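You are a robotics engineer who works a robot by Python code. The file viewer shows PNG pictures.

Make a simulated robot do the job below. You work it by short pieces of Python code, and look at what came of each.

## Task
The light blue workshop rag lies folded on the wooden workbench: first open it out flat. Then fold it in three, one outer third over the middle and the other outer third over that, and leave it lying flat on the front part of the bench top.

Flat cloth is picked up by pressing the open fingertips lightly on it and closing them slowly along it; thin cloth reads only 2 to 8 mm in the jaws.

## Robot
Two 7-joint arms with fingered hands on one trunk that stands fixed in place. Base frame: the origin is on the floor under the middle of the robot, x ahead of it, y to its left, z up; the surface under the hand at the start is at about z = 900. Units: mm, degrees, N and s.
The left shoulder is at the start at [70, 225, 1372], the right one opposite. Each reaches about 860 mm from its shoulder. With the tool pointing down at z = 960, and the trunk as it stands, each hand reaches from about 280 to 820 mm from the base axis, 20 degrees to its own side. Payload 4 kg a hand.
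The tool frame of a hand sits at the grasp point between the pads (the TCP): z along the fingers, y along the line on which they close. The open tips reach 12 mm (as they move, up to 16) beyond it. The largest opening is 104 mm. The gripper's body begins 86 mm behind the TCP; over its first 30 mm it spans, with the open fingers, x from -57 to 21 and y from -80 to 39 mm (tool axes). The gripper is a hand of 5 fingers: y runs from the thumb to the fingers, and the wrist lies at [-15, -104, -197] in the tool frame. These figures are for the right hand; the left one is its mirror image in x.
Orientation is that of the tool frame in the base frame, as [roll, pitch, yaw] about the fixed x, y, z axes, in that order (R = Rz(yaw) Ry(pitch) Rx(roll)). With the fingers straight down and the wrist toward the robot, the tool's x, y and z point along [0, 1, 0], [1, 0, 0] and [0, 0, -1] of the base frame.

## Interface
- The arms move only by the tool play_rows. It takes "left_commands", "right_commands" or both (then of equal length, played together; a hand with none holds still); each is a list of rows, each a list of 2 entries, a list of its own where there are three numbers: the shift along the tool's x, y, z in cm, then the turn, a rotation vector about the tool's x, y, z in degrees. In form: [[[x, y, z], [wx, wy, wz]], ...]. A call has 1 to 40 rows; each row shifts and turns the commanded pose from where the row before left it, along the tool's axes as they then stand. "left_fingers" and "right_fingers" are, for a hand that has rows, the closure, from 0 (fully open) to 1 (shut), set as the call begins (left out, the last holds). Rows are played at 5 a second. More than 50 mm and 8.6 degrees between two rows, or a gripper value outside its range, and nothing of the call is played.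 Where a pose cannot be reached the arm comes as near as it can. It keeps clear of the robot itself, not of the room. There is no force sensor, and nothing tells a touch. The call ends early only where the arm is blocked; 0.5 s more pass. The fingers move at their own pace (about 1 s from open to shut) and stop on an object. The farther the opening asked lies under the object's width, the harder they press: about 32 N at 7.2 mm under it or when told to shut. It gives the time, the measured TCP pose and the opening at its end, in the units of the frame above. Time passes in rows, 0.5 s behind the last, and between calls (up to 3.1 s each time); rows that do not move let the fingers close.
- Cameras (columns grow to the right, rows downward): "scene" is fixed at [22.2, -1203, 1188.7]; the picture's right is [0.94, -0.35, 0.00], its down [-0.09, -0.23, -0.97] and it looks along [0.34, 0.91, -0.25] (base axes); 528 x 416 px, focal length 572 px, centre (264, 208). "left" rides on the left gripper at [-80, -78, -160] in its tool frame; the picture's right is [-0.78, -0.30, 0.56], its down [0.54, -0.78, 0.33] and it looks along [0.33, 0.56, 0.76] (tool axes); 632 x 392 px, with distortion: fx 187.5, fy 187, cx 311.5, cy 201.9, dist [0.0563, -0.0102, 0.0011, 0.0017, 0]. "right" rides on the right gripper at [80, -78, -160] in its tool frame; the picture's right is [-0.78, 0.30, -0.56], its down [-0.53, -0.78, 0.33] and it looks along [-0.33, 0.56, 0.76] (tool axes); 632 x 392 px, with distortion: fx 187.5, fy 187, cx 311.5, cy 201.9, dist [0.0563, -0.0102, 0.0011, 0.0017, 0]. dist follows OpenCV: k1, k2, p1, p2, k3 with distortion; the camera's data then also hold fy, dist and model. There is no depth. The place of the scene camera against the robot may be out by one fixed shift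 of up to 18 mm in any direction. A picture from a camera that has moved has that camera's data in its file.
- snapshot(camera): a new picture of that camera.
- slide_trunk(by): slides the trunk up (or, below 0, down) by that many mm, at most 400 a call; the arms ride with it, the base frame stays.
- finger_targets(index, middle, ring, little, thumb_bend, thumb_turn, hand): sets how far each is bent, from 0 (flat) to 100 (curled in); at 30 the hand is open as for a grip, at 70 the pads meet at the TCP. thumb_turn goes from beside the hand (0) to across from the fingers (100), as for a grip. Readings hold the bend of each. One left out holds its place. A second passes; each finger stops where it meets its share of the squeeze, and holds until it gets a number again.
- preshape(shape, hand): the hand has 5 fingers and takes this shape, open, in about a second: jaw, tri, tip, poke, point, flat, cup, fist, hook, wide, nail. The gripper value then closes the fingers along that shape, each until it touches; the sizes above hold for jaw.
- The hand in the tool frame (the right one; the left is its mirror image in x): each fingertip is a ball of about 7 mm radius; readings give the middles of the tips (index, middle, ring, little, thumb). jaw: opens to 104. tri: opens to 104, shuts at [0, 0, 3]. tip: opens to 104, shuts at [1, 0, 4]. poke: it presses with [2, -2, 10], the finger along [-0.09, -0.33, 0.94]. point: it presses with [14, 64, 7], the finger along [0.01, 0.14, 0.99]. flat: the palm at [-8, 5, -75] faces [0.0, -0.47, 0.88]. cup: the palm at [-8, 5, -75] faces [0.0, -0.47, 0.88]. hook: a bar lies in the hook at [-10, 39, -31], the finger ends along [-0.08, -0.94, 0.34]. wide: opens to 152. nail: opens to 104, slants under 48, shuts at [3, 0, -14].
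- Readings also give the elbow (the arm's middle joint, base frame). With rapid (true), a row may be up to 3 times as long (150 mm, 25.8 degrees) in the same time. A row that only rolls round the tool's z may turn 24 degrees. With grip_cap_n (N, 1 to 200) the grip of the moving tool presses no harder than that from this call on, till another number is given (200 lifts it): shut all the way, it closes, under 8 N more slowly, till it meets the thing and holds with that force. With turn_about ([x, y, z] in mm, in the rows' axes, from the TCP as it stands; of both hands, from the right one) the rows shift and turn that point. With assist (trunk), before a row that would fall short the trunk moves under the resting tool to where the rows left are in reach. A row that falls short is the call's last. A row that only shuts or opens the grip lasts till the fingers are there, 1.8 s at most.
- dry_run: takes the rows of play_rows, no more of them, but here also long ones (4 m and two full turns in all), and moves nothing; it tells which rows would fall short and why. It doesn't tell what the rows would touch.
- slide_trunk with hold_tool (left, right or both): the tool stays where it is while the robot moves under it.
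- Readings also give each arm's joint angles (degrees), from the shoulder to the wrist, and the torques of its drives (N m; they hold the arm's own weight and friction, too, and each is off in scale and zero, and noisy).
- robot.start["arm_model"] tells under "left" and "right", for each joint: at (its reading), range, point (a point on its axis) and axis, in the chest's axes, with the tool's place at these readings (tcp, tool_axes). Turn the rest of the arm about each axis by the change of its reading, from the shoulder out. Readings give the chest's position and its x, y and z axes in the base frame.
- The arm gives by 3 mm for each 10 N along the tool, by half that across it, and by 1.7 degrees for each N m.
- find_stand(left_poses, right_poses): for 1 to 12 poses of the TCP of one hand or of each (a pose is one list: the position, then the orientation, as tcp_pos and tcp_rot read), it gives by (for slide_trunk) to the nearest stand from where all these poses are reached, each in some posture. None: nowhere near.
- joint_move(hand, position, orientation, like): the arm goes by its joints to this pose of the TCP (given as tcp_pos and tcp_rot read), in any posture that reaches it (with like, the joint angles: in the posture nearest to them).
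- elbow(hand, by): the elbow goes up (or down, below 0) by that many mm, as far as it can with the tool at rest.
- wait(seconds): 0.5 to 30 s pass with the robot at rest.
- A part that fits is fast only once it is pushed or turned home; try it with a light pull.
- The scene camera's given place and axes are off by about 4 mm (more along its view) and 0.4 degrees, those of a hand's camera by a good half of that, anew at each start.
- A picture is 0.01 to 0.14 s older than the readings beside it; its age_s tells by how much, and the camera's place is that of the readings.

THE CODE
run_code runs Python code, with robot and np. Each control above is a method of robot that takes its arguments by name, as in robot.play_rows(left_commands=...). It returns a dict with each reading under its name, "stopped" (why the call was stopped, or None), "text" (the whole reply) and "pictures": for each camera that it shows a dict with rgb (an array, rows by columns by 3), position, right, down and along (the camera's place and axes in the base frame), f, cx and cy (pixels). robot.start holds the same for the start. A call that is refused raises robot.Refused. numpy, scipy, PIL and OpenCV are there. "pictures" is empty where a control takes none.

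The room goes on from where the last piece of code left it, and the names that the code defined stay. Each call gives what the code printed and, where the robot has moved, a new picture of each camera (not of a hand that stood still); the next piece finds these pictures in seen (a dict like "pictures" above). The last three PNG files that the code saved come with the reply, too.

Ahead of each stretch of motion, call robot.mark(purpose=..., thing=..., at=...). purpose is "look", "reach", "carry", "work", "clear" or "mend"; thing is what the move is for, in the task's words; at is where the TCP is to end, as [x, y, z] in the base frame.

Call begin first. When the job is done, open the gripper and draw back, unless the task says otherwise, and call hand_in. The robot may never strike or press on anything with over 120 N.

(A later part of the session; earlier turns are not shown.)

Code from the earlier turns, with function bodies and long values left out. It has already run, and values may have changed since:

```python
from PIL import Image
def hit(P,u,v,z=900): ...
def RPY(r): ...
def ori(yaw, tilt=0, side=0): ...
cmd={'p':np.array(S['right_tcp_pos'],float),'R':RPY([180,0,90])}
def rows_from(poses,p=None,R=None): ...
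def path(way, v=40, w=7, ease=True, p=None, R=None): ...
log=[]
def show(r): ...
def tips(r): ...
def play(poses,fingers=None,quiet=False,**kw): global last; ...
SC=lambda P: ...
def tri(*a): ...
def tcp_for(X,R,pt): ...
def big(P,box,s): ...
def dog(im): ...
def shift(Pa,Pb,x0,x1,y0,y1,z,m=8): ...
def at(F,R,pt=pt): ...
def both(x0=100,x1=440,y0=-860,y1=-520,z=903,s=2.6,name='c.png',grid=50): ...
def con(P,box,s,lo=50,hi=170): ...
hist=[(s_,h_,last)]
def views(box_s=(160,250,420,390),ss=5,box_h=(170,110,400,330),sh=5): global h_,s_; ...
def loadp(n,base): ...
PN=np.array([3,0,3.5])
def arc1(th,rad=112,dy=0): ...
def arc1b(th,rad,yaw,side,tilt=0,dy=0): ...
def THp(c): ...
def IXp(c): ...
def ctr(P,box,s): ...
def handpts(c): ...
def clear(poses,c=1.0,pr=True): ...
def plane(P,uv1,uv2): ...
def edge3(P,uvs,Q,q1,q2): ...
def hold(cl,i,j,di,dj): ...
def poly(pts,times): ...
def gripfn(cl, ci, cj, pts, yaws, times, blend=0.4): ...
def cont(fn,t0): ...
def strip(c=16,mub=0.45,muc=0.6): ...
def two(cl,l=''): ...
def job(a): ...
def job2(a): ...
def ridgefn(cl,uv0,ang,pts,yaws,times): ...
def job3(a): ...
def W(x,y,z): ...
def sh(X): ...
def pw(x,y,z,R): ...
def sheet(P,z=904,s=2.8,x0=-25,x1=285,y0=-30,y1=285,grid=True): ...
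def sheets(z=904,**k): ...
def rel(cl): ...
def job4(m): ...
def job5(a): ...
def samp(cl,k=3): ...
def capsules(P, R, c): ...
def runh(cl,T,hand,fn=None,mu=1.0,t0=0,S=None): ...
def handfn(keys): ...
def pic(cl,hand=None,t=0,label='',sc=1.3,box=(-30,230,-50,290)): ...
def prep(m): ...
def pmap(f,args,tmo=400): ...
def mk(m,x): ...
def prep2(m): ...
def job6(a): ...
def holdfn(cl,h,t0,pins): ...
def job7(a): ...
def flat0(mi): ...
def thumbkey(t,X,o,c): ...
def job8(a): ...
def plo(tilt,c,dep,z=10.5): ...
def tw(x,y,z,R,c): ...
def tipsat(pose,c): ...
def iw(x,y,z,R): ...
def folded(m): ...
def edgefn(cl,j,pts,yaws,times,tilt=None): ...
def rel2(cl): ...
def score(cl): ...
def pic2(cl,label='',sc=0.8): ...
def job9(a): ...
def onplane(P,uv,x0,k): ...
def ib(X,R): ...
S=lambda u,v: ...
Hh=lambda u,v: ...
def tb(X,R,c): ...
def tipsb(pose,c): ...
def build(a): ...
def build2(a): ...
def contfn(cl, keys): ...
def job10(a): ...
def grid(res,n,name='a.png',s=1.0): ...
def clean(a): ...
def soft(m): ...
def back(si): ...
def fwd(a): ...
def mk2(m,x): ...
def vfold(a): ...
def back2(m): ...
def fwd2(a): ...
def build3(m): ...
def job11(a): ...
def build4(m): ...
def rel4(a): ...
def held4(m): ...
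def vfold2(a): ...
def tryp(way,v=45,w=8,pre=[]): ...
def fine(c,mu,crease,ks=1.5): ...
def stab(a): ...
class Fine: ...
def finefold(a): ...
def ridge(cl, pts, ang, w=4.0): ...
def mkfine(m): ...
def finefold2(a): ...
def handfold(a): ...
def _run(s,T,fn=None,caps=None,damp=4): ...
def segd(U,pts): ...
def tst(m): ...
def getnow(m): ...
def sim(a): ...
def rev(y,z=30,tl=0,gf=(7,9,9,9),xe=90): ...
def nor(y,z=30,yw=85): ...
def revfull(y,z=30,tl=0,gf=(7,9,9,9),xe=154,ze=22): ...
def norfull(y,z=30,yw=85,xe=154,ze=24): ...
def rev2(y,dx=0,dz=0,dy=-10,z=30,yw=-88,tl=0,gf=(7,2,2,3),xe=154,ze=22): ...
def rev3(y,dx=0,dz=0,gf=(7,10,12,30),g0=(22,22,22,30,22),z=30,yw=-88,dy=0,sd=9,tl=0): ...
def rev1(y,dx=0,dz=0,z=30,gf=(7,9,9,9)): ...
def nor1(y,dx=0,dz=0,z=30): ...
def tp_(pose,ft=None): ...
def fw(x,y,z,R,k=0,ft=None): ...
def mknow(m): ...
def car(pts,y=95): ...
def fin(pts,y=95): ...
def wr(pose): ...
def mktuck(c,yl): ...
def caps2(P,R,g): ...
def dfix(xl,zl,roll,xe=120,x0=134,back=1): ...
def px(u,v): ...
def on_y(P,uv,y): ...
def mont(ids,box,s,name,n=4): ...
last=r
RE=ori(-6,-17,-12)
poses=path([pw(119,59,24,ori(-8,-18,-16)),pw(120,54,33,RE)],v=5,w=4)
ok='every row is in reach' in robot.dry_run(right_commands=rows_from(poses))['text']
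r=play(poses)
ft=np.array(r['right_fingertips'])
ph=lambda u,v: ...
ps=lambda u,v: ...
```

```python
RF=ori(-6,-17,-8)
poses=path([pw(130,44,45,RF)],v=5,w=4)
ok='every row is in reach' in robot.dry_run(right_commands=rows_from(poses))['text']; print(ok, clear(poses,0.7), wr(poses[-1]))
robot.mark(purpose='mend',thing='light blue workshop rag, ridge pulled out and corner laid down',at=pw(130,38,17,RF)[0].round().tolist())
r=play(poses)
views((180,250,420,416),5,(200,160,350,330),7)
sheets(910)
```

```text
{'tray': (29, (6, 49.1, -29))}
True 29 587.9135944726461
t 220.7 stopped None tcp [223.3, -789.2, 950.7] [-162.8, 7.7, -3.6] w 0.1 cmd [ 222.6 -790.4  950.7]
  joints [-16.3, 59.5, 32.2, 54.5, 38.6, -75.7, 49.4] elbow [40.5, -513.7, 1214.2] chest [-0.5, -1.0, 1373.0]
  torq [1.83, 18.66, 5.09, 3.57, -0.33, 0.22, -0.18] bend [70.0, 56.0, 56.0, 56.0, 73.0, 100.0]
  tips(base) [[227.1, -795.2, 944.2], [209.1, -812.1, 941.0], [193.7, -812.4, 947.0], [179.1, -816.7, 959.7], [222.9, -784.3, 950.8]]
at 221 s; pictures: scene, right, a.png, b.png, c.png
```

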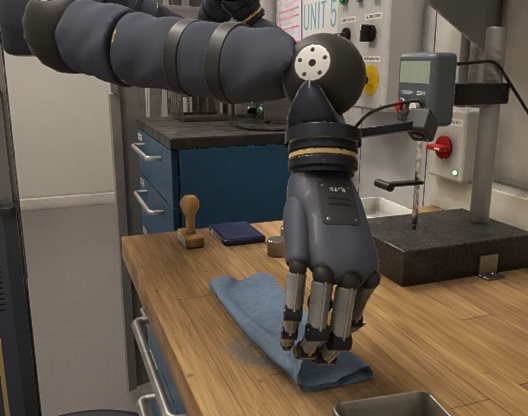

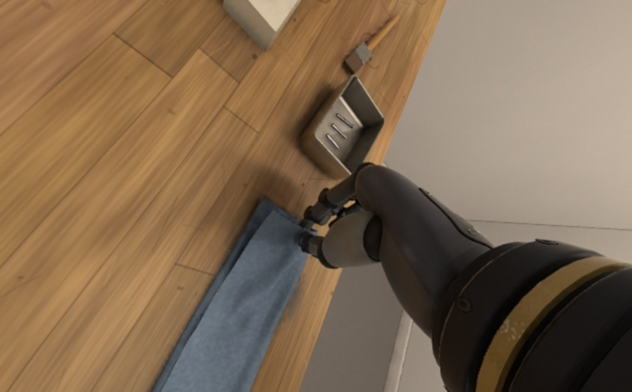

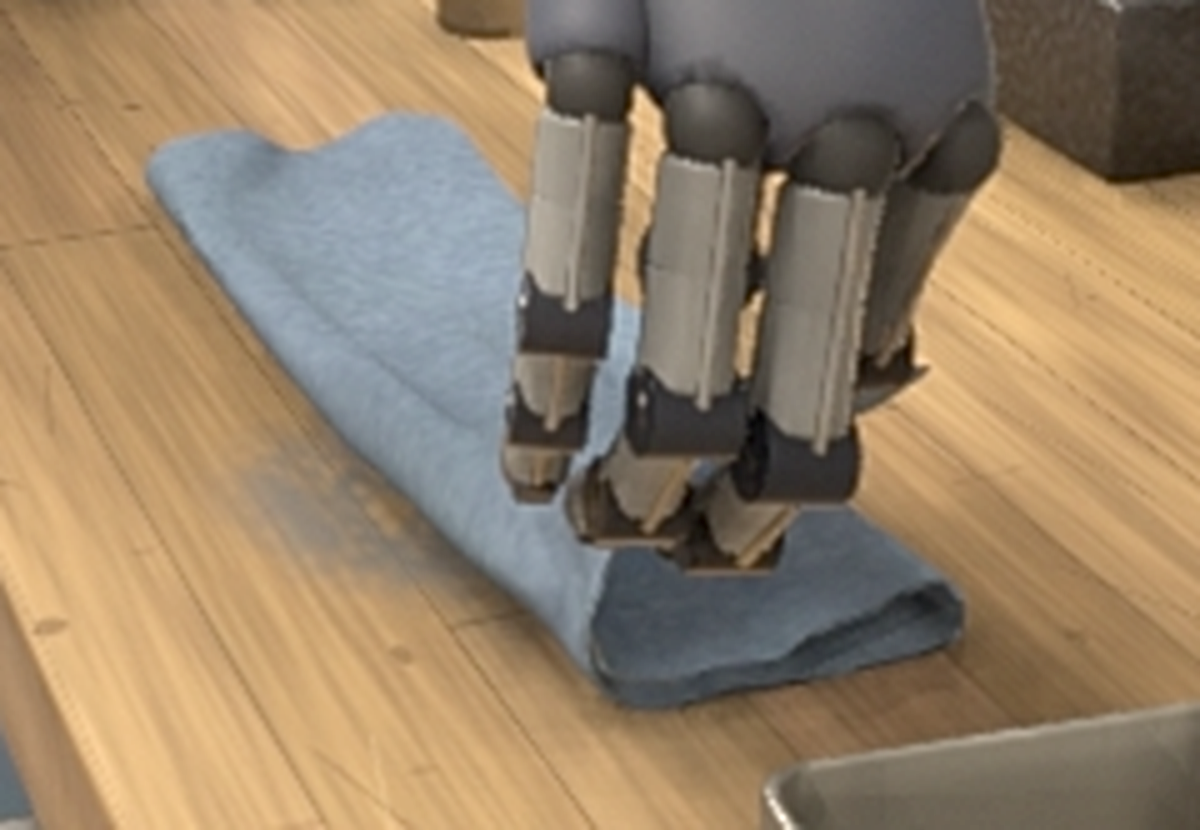

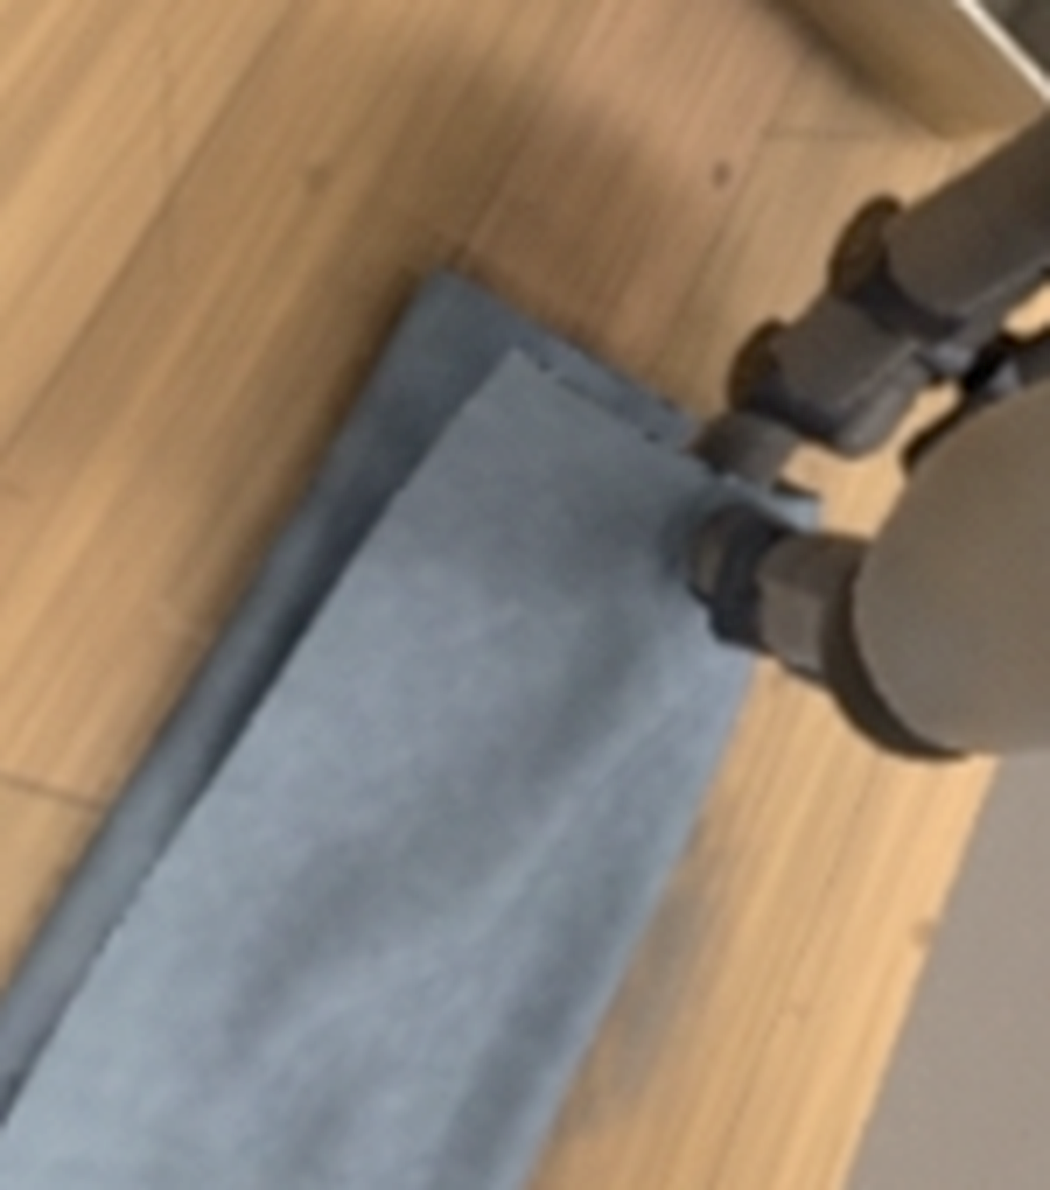

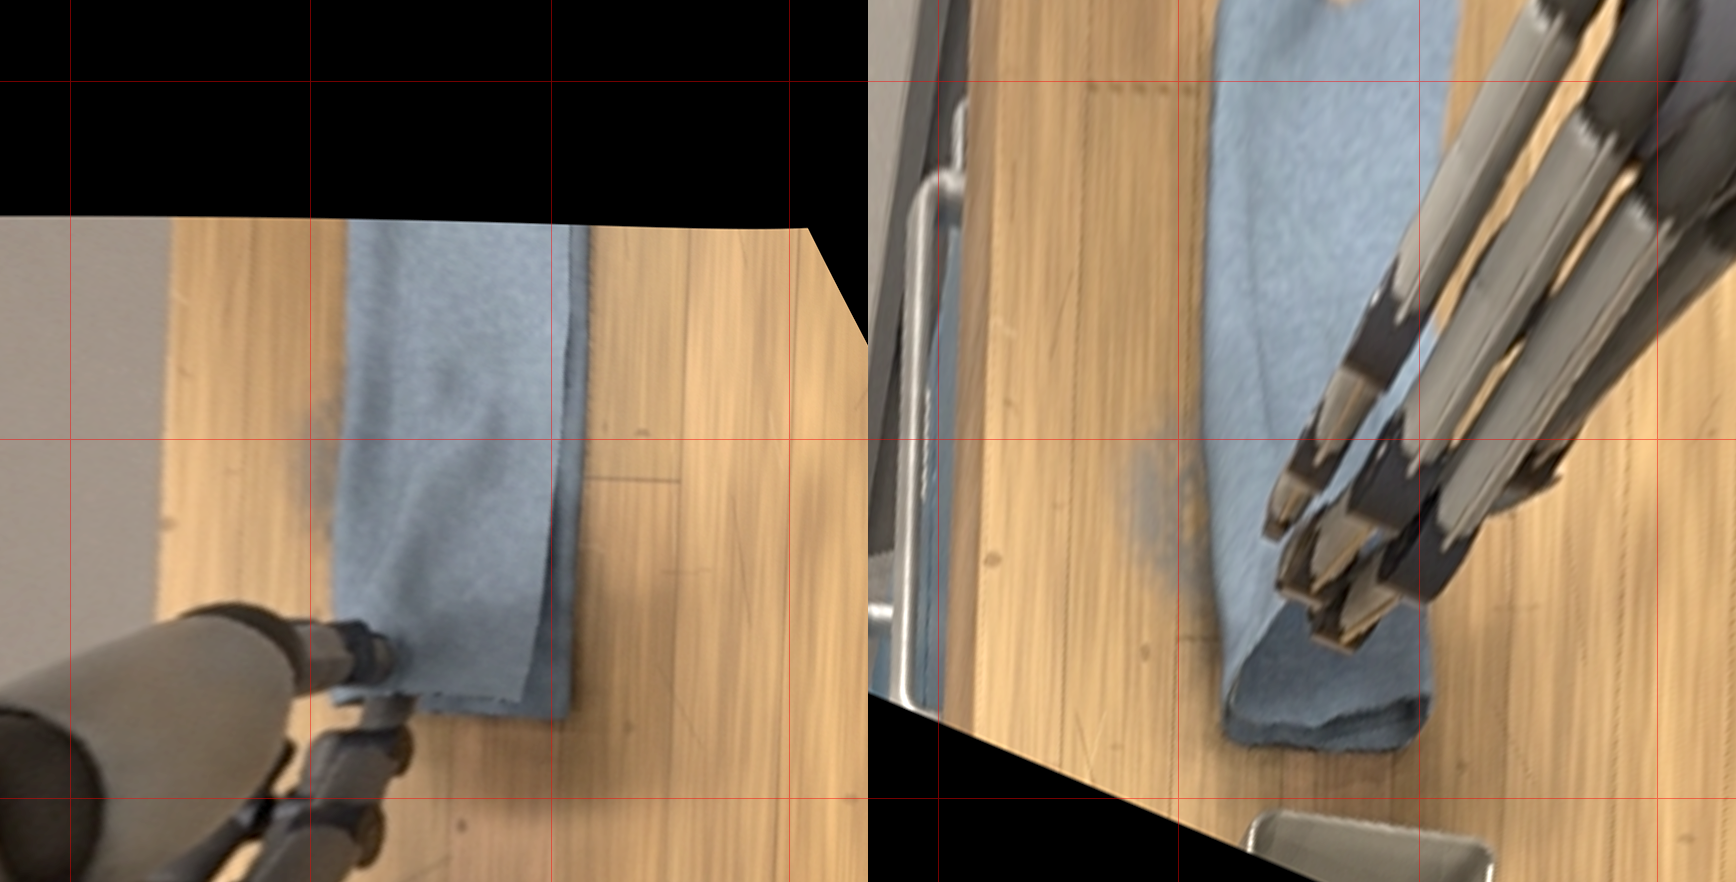

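```python
RG=ori(-6,-17,-10)
poses=path([pw(131,39,30,ori(-6,-17,-9)),pw(131,36.5,16.5,RG)],v=6,w=4)
FI=np.array(last['right_fingertips']); print(tp_(poses[-1],FI))
ok='every row is in reach' in robot.dry_run(right_commands=rows_from(poses))['text']; print(ok, clear(poses,0.7), wr(poses[-1]))
if ok and clear(poses,0.7,False)>5:
    r=play(poses)
    views((180,250,420,416),5,(200,160,350,330),7)
    sheets(910)
```

```text
[[131.9  29.6  13.7]
 [113.4  13.3  11. ]
 [ 98.2  13.4  17.5]
 [ 83.9   9.5  30.6]
 [128.3  40.6  20.5]]
{'tray': (16, (6, 49.1, -29))}
True 16 607.9633936211505
t 222.6 stopped None tcp [224.7, -798.3, 922.3] [-162.7, 9.4, -2.9] w 0.1 cmd [ 224.  -797.9  922.3]
  joints [-7.0, 59.4, 23.9, 44.8, 36.7, -71.3, 46.3] elbow [67.4, -514.2, 1212.2] chest [-0.3, -1.0, 1373.0]
  torq [3.4, 20.45, 3.89, 3.18, -0.44, 0.23, -0.22] bend [70.0, 56.0, 56.0, 56.0, 73.0, 100.0]
  tips(base) [[228.4, -804.2, 915.7], [210.5, -821.3, 912.9], [195.3, -821.9, 919.4], [181.1, -826.3, 932.5], [224.3, -793.4, 922.5]]
at 223 s; pictures: scene, right, a.png, b.png, c.png
```

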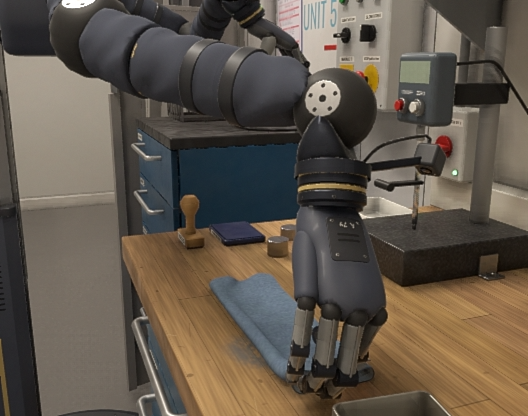

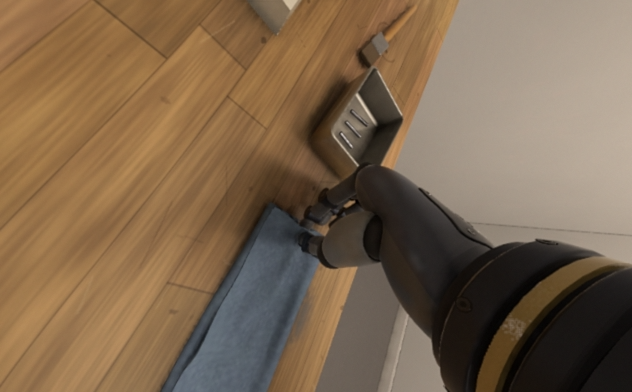

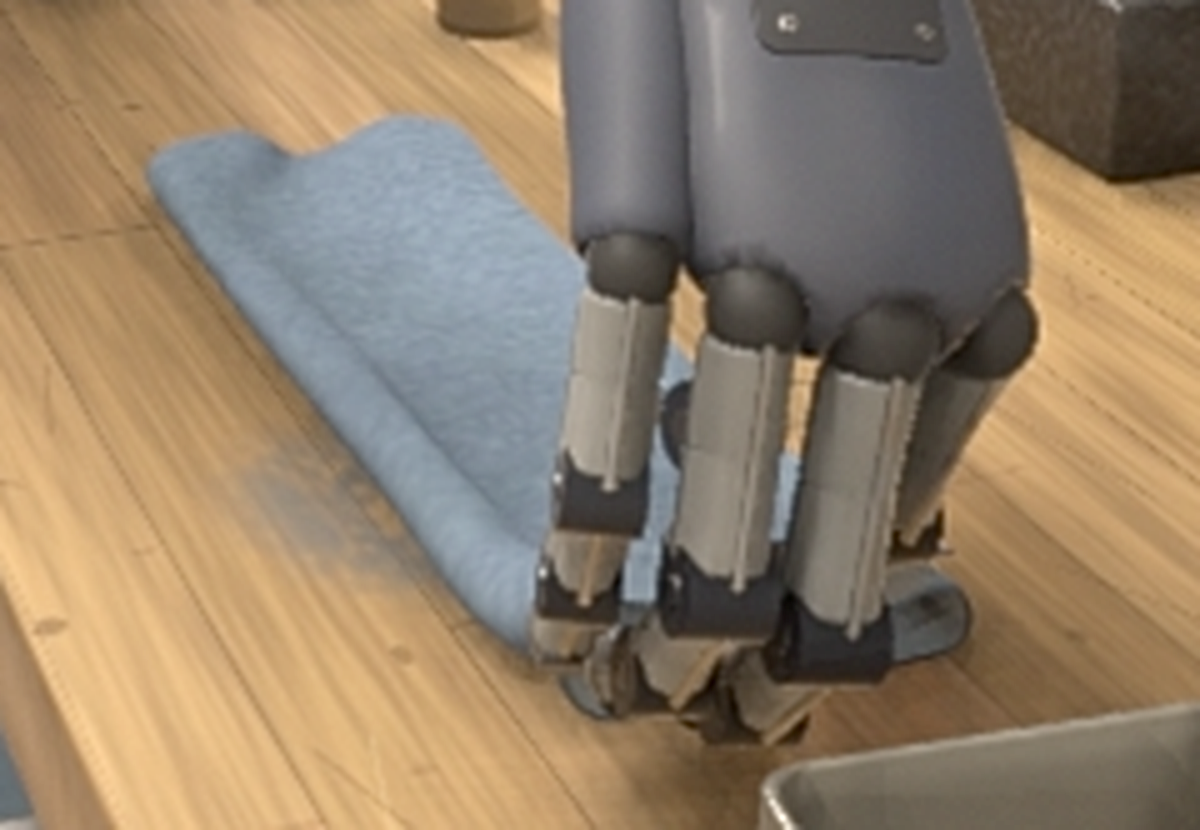

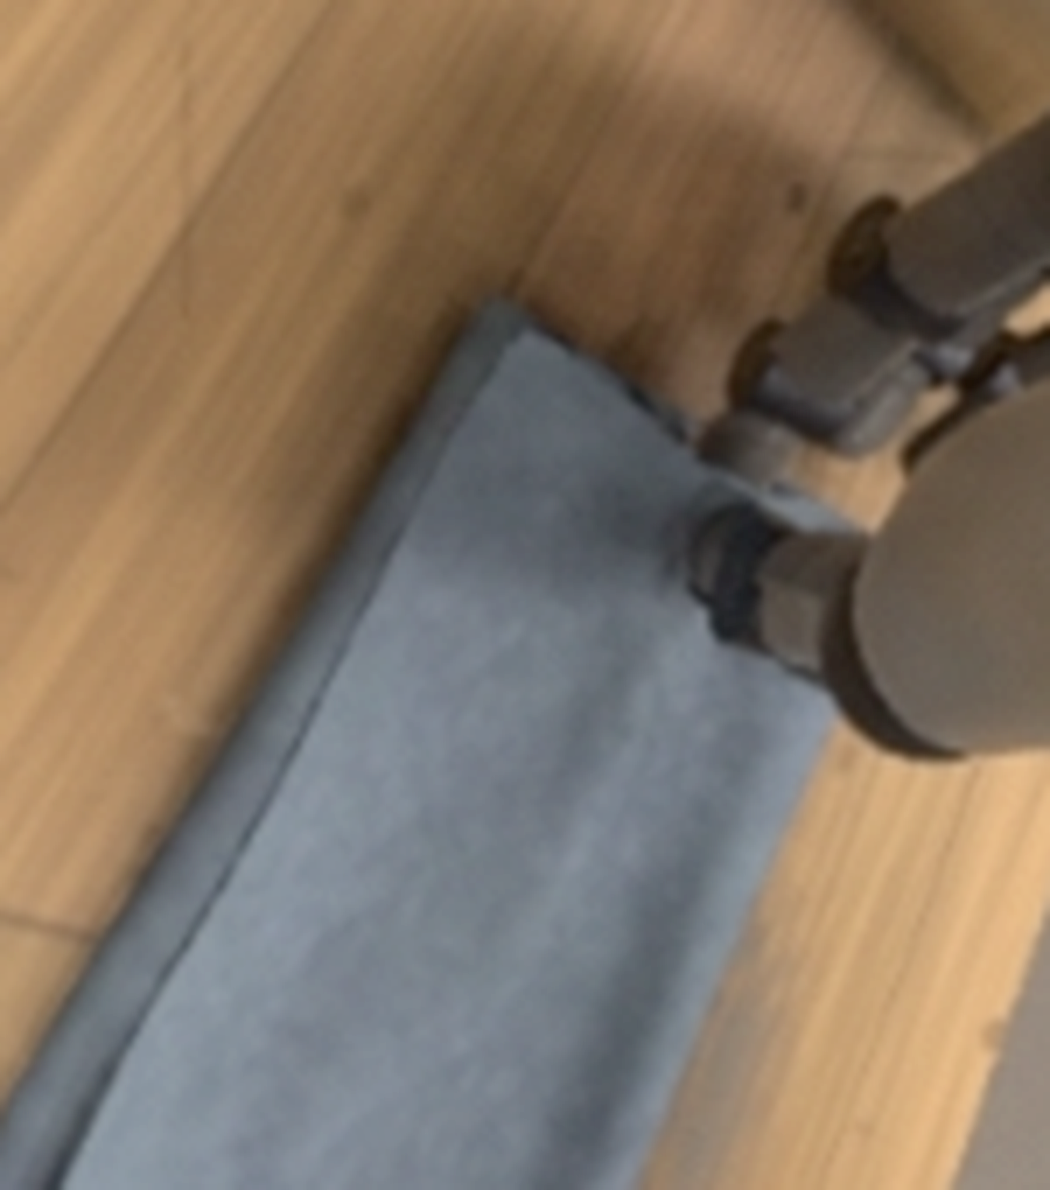

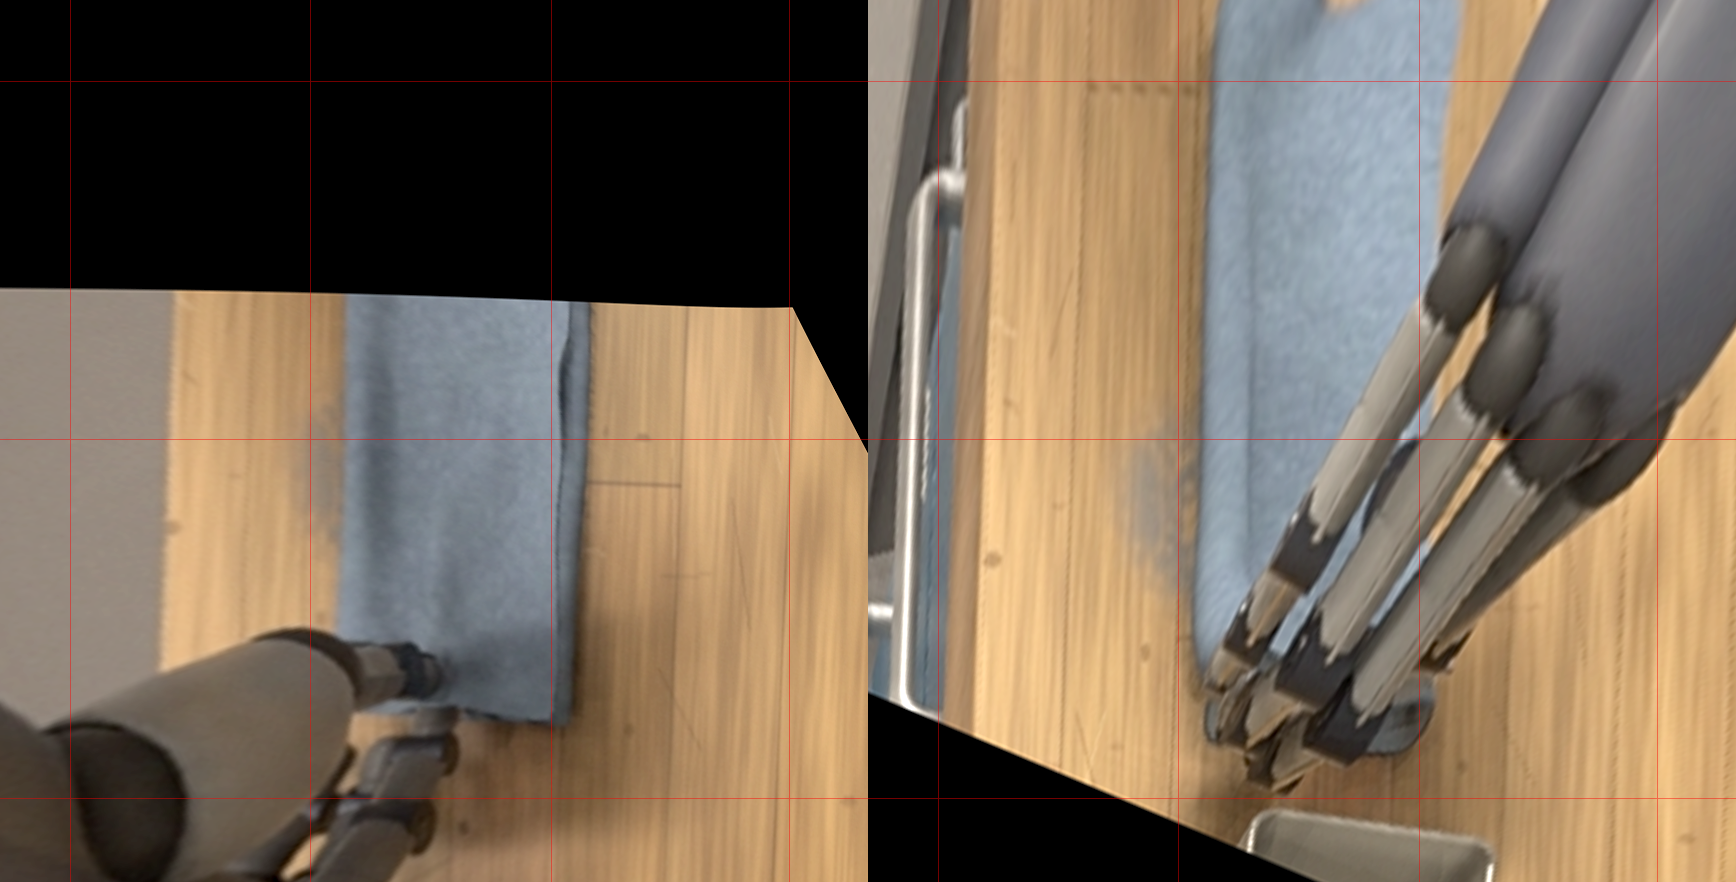

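```python
poses=[pw(131,36.5,16.5,RG),pw(131,36,17,RG),pw(131,35.5,17.5,RG),pw(131,35,18.5,RG),pw(131,34,23,RG),pw(130,34,33,RG),pw(128,37,48,ori(-3,-15,-9)),pw(124,45,66,ori(2,-12,-8)),pw(120,53,78,ori(5,-10,-7))]
ok='every row is in reach' in robot.dry_run(right_commands=rows_from(poses))['text']; print(ok, clear(poses,0.72))
print(tp_(poses[2]))
robot.mark(purpose='clear',thing='light blue workshop rag',at=poses[-1][0].round().tolist())
if ok:
    r=play(poses,fingers=0.74)
    views((180,250,420,416),5,(130,160,350,392),5)
    sheets(908)
```

```text
{'tray': (15, (6, 48.06, -29))}
True 15
[[130.8  15.3  10.1]
 [114.6  16.3  12.5]
 [ 98.2  15.9  19.1]
 [ 84.9  12.7  33. ]
 [131.4  57.4  24.3]]
t 225.1 stopped None tcp [213.0, -781.0, 983.0] [-169.9, 7.2, 6.3] w 30.4 cmd [ 212.4 -781.8  983.8]
  joints [-33.5, 55.8, 44.9, 73.1, 36.8, -73.8, 47.8] elbow [-14.6, -506.2, 1219.3] chest [-0.4, -0.7, 1372.8]
  torq [0.88, 16.33, 5.98, 3.0, -0.36, 0.15, -0.22] bend [60.0, 60.0, 59.0, 60.0, 58.0, 100.0]
  tips(base) [[220.4, -800.1, 974.8], [203.5, -802.1, 976.4], [188.6, -805.9, 982.4], [175.7, -809.8, 995.7], [211.3, -758.9, 983.9]]
at 225 s; pictures: scene, right, a.png, b.png, c.png
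```

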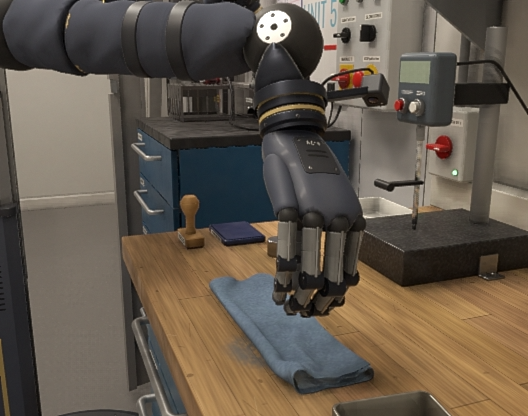

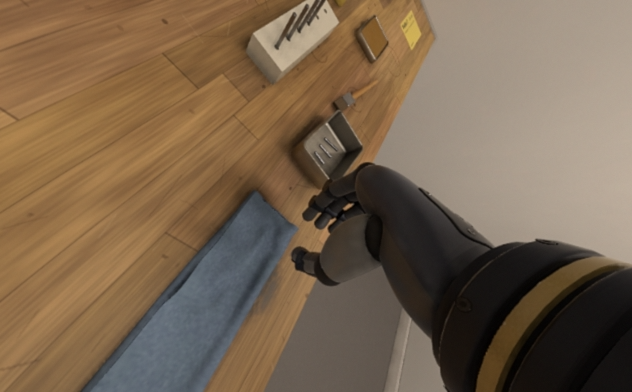

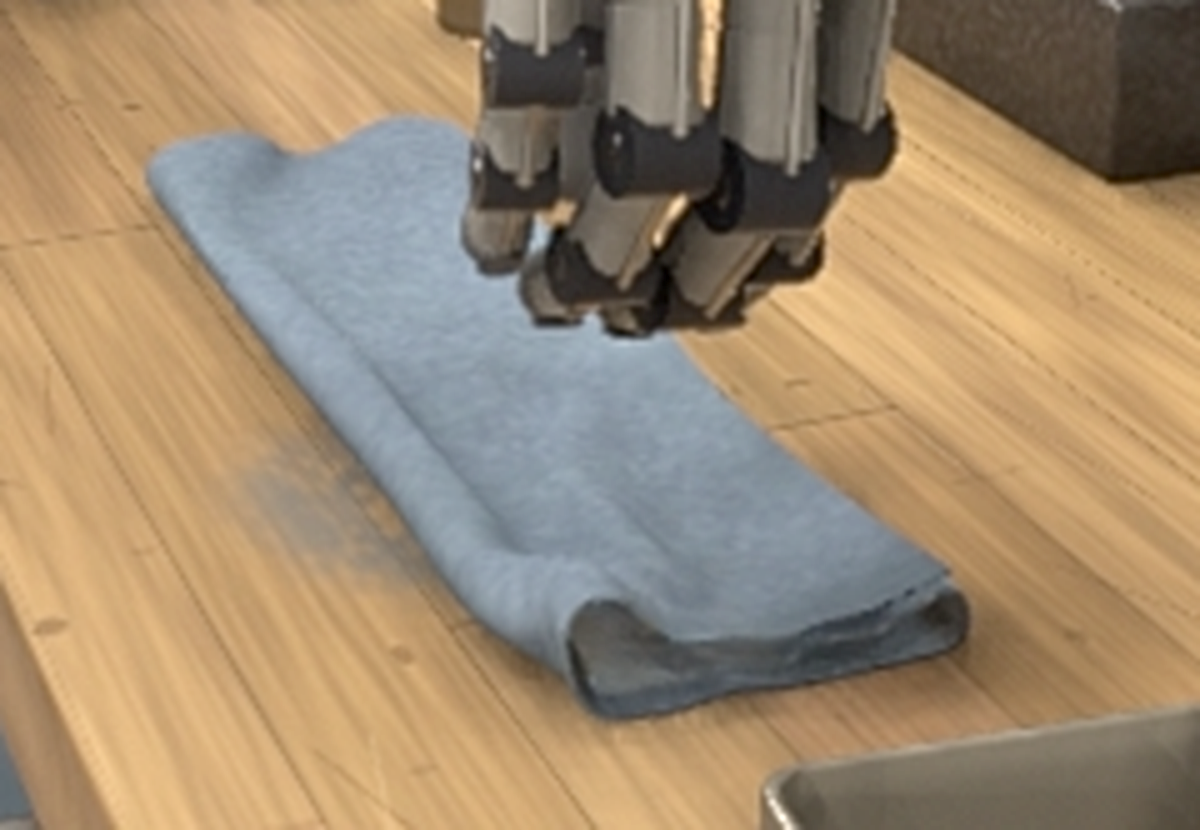

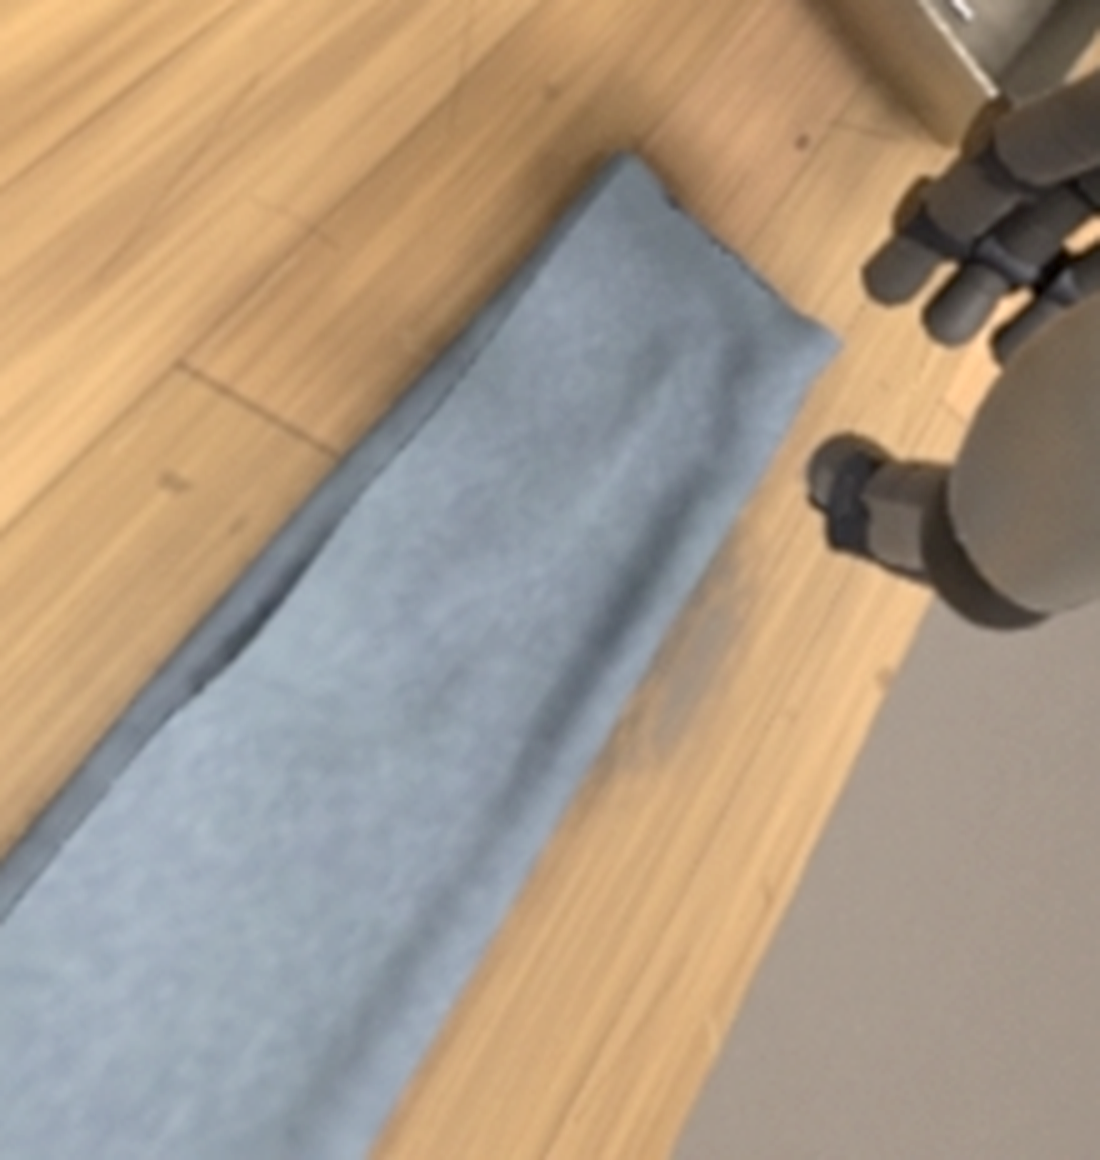

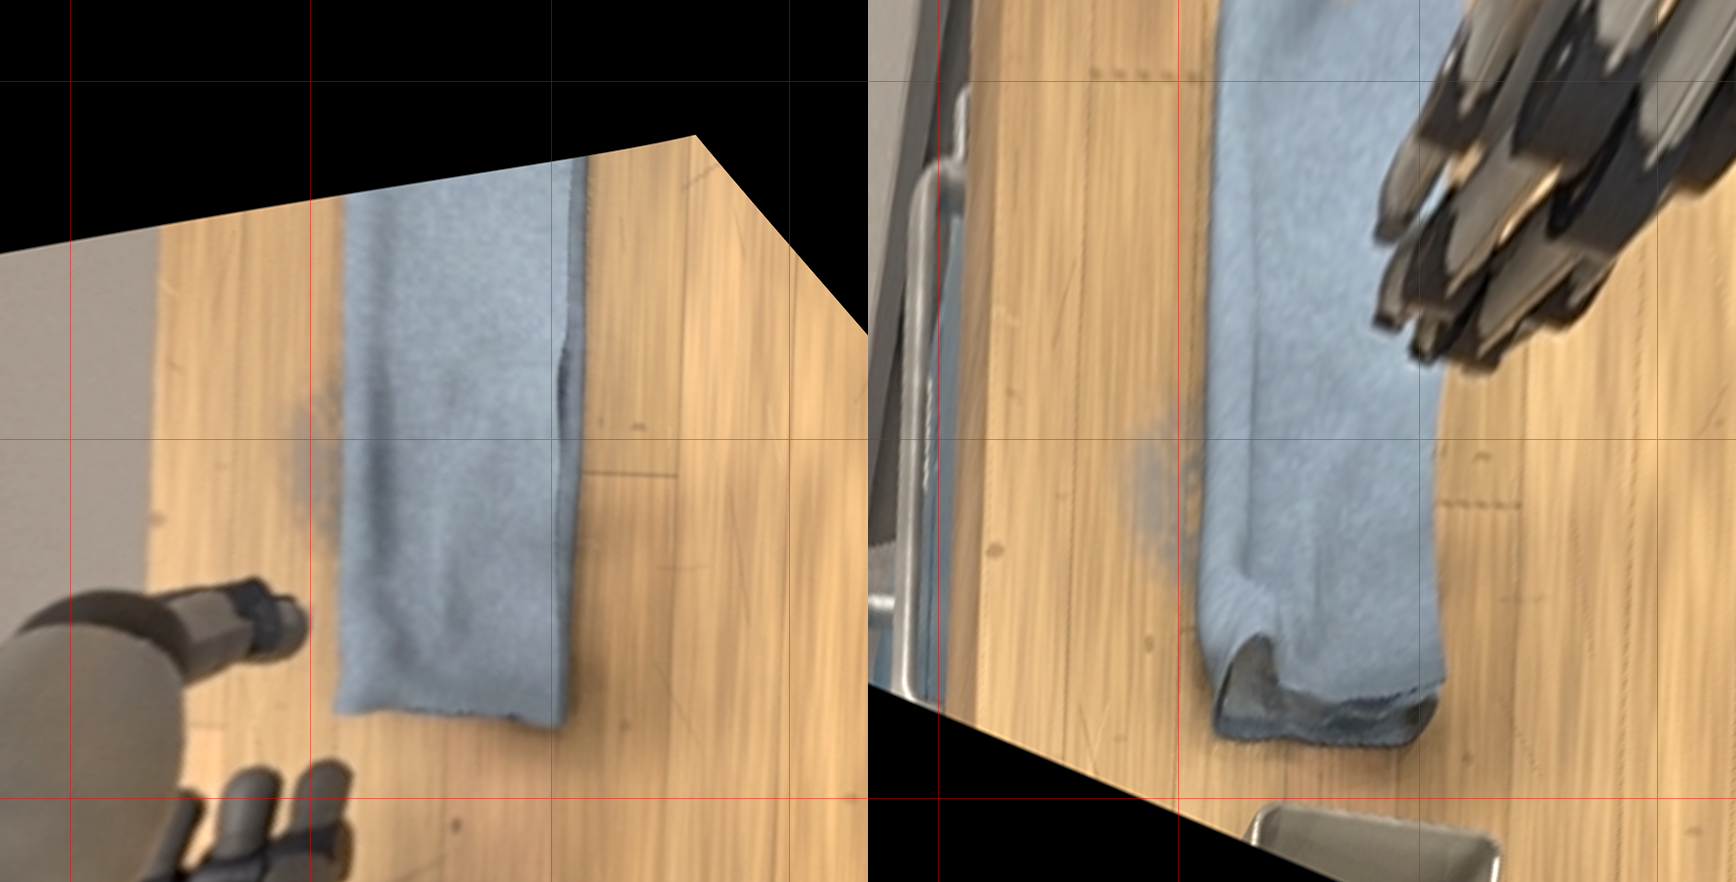

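```python
bs=(270,340,390,405); bh=(240,180,310,260)
Image.fromarray(con(s_,bs,11,25,190)).save('a.png')
Image.fromarray(con(h_,bh,12,60,180)).save('b.png')
ph=lambda u,v:(130+u/5-.5,160+v/5-.5); ps=lambda u,v:(180+u/5-.5,250+v/5-.5)
for k,(a,b) in {'C':((628,157),(948,572)),'loop':((838,342),(585,605)),'loop2':((830,333),(605,600)),'valley':((785,303),(675,642))}.items():
    X,e=tri((h_,ph(*a)),(s_,ps(*b))); print(k,sh(X),e)
for k,b in {'base l':(625,717),'base m':(800,682),'base r':(930,655)}.items(): print(k,sh(hit(s_,*ps(*b),902)))
```

```text
C [174.2  30.4  13.5] [1.6, 1.6]
loop [102.3  36.1  19.8] [0.6, 0.6]
loop2 [105.9  35.7  20.2] [0.6, 0.6]
valley [118.1  33.4  10.7] [0.1, 0.1]
base l [107.2  30.9   0. ]
base m [141.   28.7   0. ]
base r [167.2  27.4   0. ]
at 225 s; pictures: a.png, b.png
```

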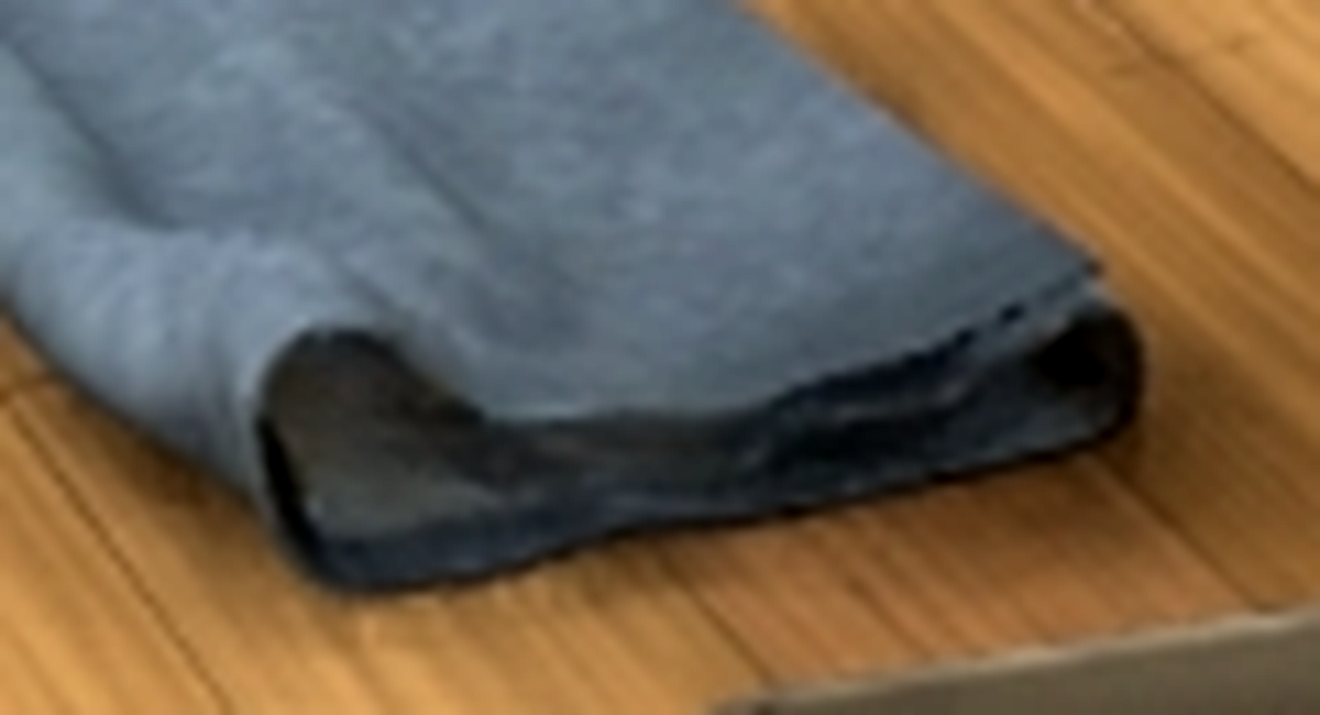

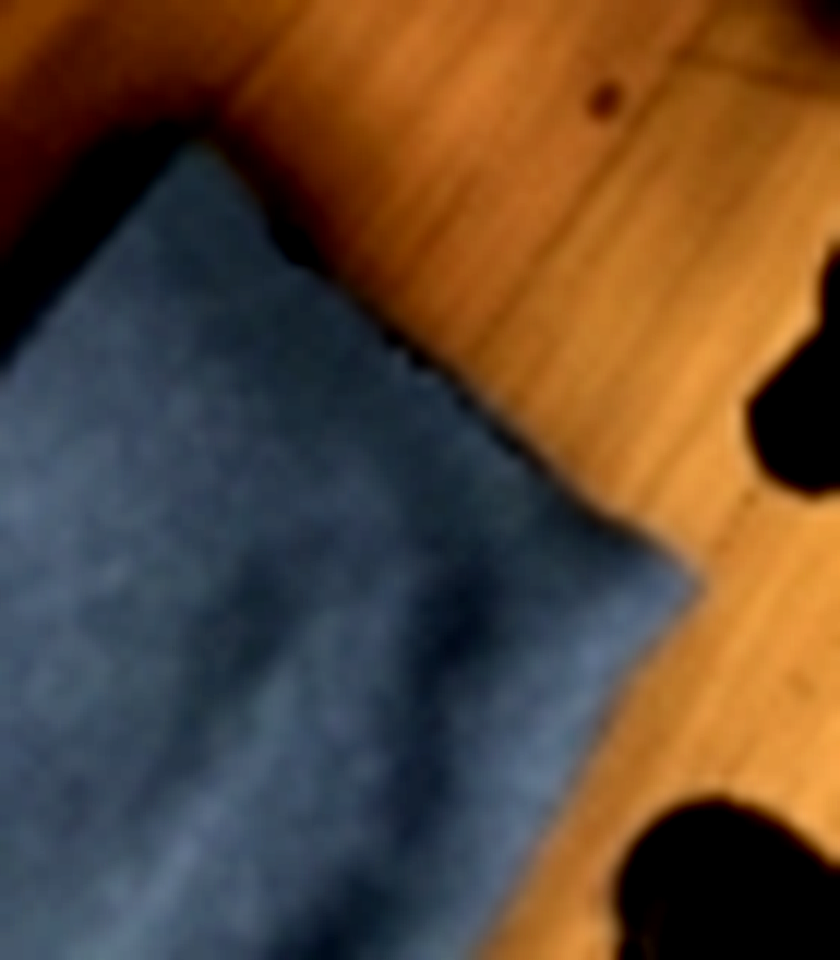

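```python
s91,h91=hist[91][0],hist[91][1]
Image.fromarray(con(h91,(230,210,310,275),12,30,160)).save('a.png')
Image.fromarray(np.vstack([con(s91,(200,262,290,305),13,40,200),con(s_,(200,262,290,305),13,40,200)])).save('b.png')
for k,uv in {'base r':(170+350/5,110+598/5),'base m':(170+480/5,110+682/5),'base l':(170+595/5,110+745/5)}.items(): print(k,sh(hit(h91,uv[0]-.5,uv[1]-.5,902)))
for k,b in {'loop l':(225,130),'apex l':(148,175),'valley':(300,153),'hump':(410,116),'D':(462,130)}.items(): print(k,[on_y(s_,ps(*b),y).tolist() for y in (284,288,292)])
```

```text
base r [183.7 283.8   0. ]
base m [149.6 287.6   0. ]
base l [116.7 288.5   0. ]
loop l [[121.4, 284.0, 17.2], [122.8, 288.0, 15.6], [124.1, 292.0, 14.0]]
apex l [[100.8, 284.0, 8.3], [102.0, 288.0, 6.6], [103.2, 292.0, 4.9]]
valley [[141.6, 284.0, 7.9], [143.1, 288.0, 6.3], [144.6, 292.0, 4.6]]
hump [[172.3, 284.0, 13.6], [174.0, 288.0, 11.9], [175.7, 292.0, 10.3]]
D [[187.2, 284.0, 7.5], [188.9, 288.0, 5.8], [190.7, 292.0, 4.1]]
at 225 s; pictures: a.png, b.png
```

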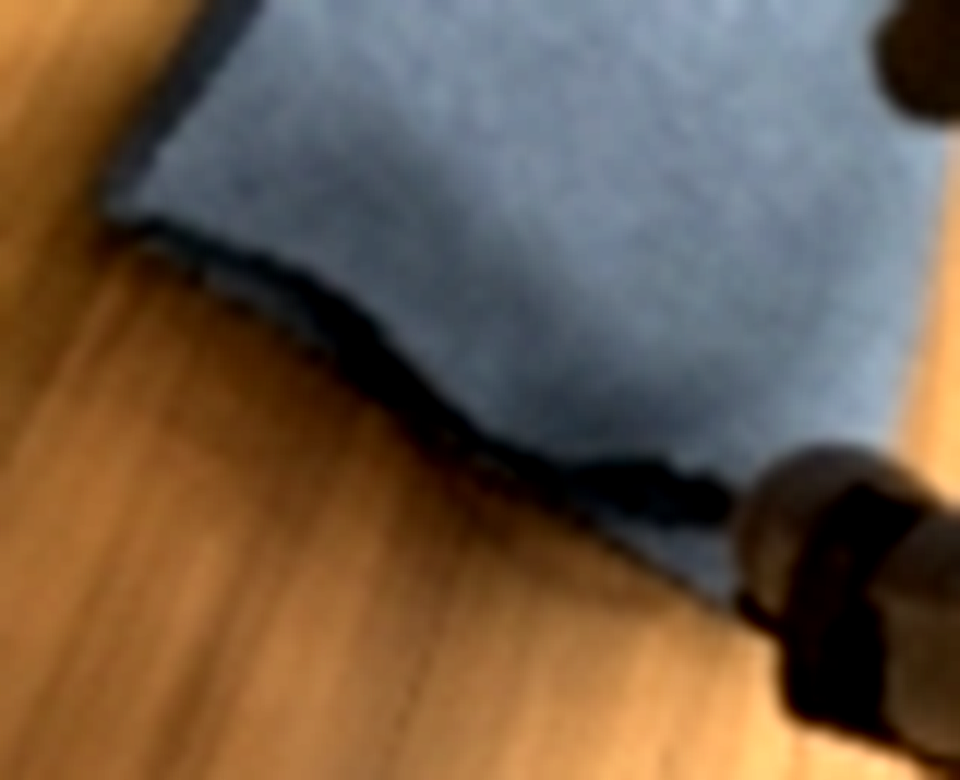

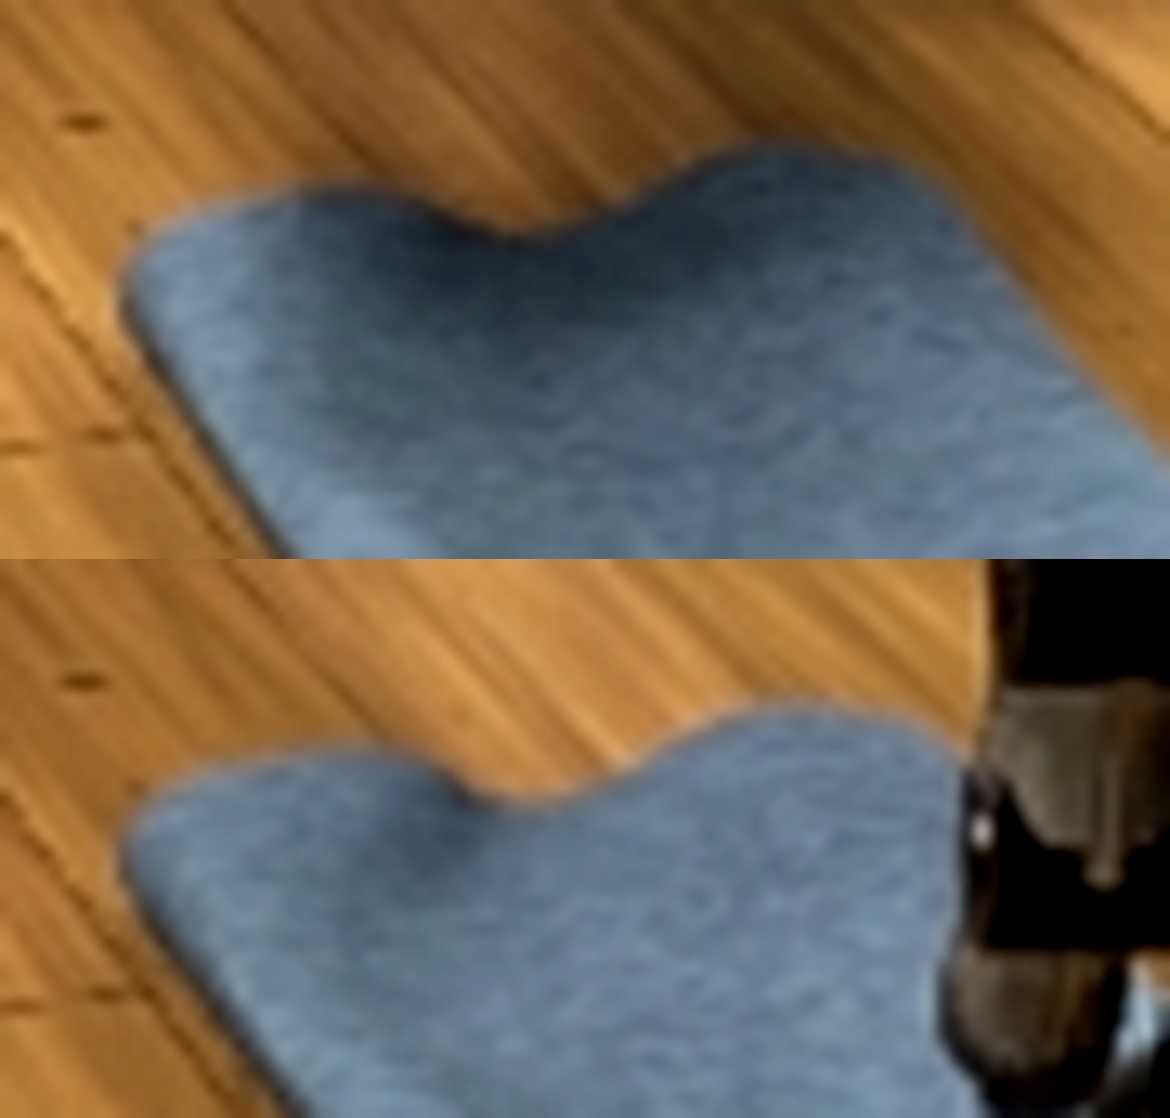

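```python
FI=np.array([[6,20.5,3.8],[-11,20.5,4],[-27.3,21,0],[-42.7,22,-12],[0,-22.5,3.2]])
RP=ori(24,-9,-9)
down=path([fw(106,39,34,ori(21,-9,-9),0,FI),fw(103,39,20,RP,0,FI),fw(99.5,39,10,RP,0,FI)],v=12,w=6)
down+=[fw(99,39,7.5,RP,0,FI),fw(99,39,6.3,RP,0,FI),fw(99,39,6.3,RP,0,FI),fw(99,39,6.3,RP,0,FI)]
up=[fw(99,39,9,RP,0,FI),fw(99.5,39,17,RP,0,FI),fw(101,40,32,RP,0,FI),fw(104,42,52,RP,0,FI),fw(107,44,70,RP,0,FI),fw(108,45,78,RP,0,FI)]
print(tp_(down[-1],FI))
ok='every row is in reach' in robot.dry_run(right_commands=rows_from(down+up))['text']; print(ok, clear(down+up,0.74))
robot.mark(purpose='work',thing='light blue workshop rag, fold pressed flat at the near end',at=down[-1][0].round().tolist())
if ok:
    r=play(down)
    print(np.round([sh(t) for t in tips(r)],1))
    views((230,280,410,416),7,(240,170,350,290),9)
```

```text
[[99.  39.   6.3]
 [83.5 32.4  8.7]
 [69.7 25.2 15.1]
 [58.5 17.3 29. ]
 [77.9 76.  14.5]]
{'tray': (31, (-43, 47.019999999999996, -46))}
True 31
t 227.6 stopped None tcp [184.0, -779.9, 918.8] [-171.0, 9.2, 25.3] w 29.1 cmd [ 181.6 -780.1  916.1]
  joints [-36.4, 50.3, 41.9, 69.1, 39.9, -56.0, 27.4] elbow [-37.4, -484.1, 1202.8] chest [-0.6, 1.6, 1372.0]
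  torq [-1.79, 12.52, 5.01, 2.79, -0.12, 0.09, -0.16] bend [60.0, 60.0, 59.0, 60.0, 58.0, 100.0]
  tips(base) [[197.0, -795.2, 910.7], [181.8, -803.1, 913.0], [169.1, -811.4, 919.5], [158.5, -818.9, 933.3], [175.1, -759.6, 919.3]]
[[101.6  39.4   8.7]
 [ 86.1  32.1  11. ]
 [ 73.1  24.3  17.5]
 [ 62.2  17.2  31.3]
 [ 81.1  75.9  17.3]]
at 228 s; pictures: scene, right, a.png, b.png
```

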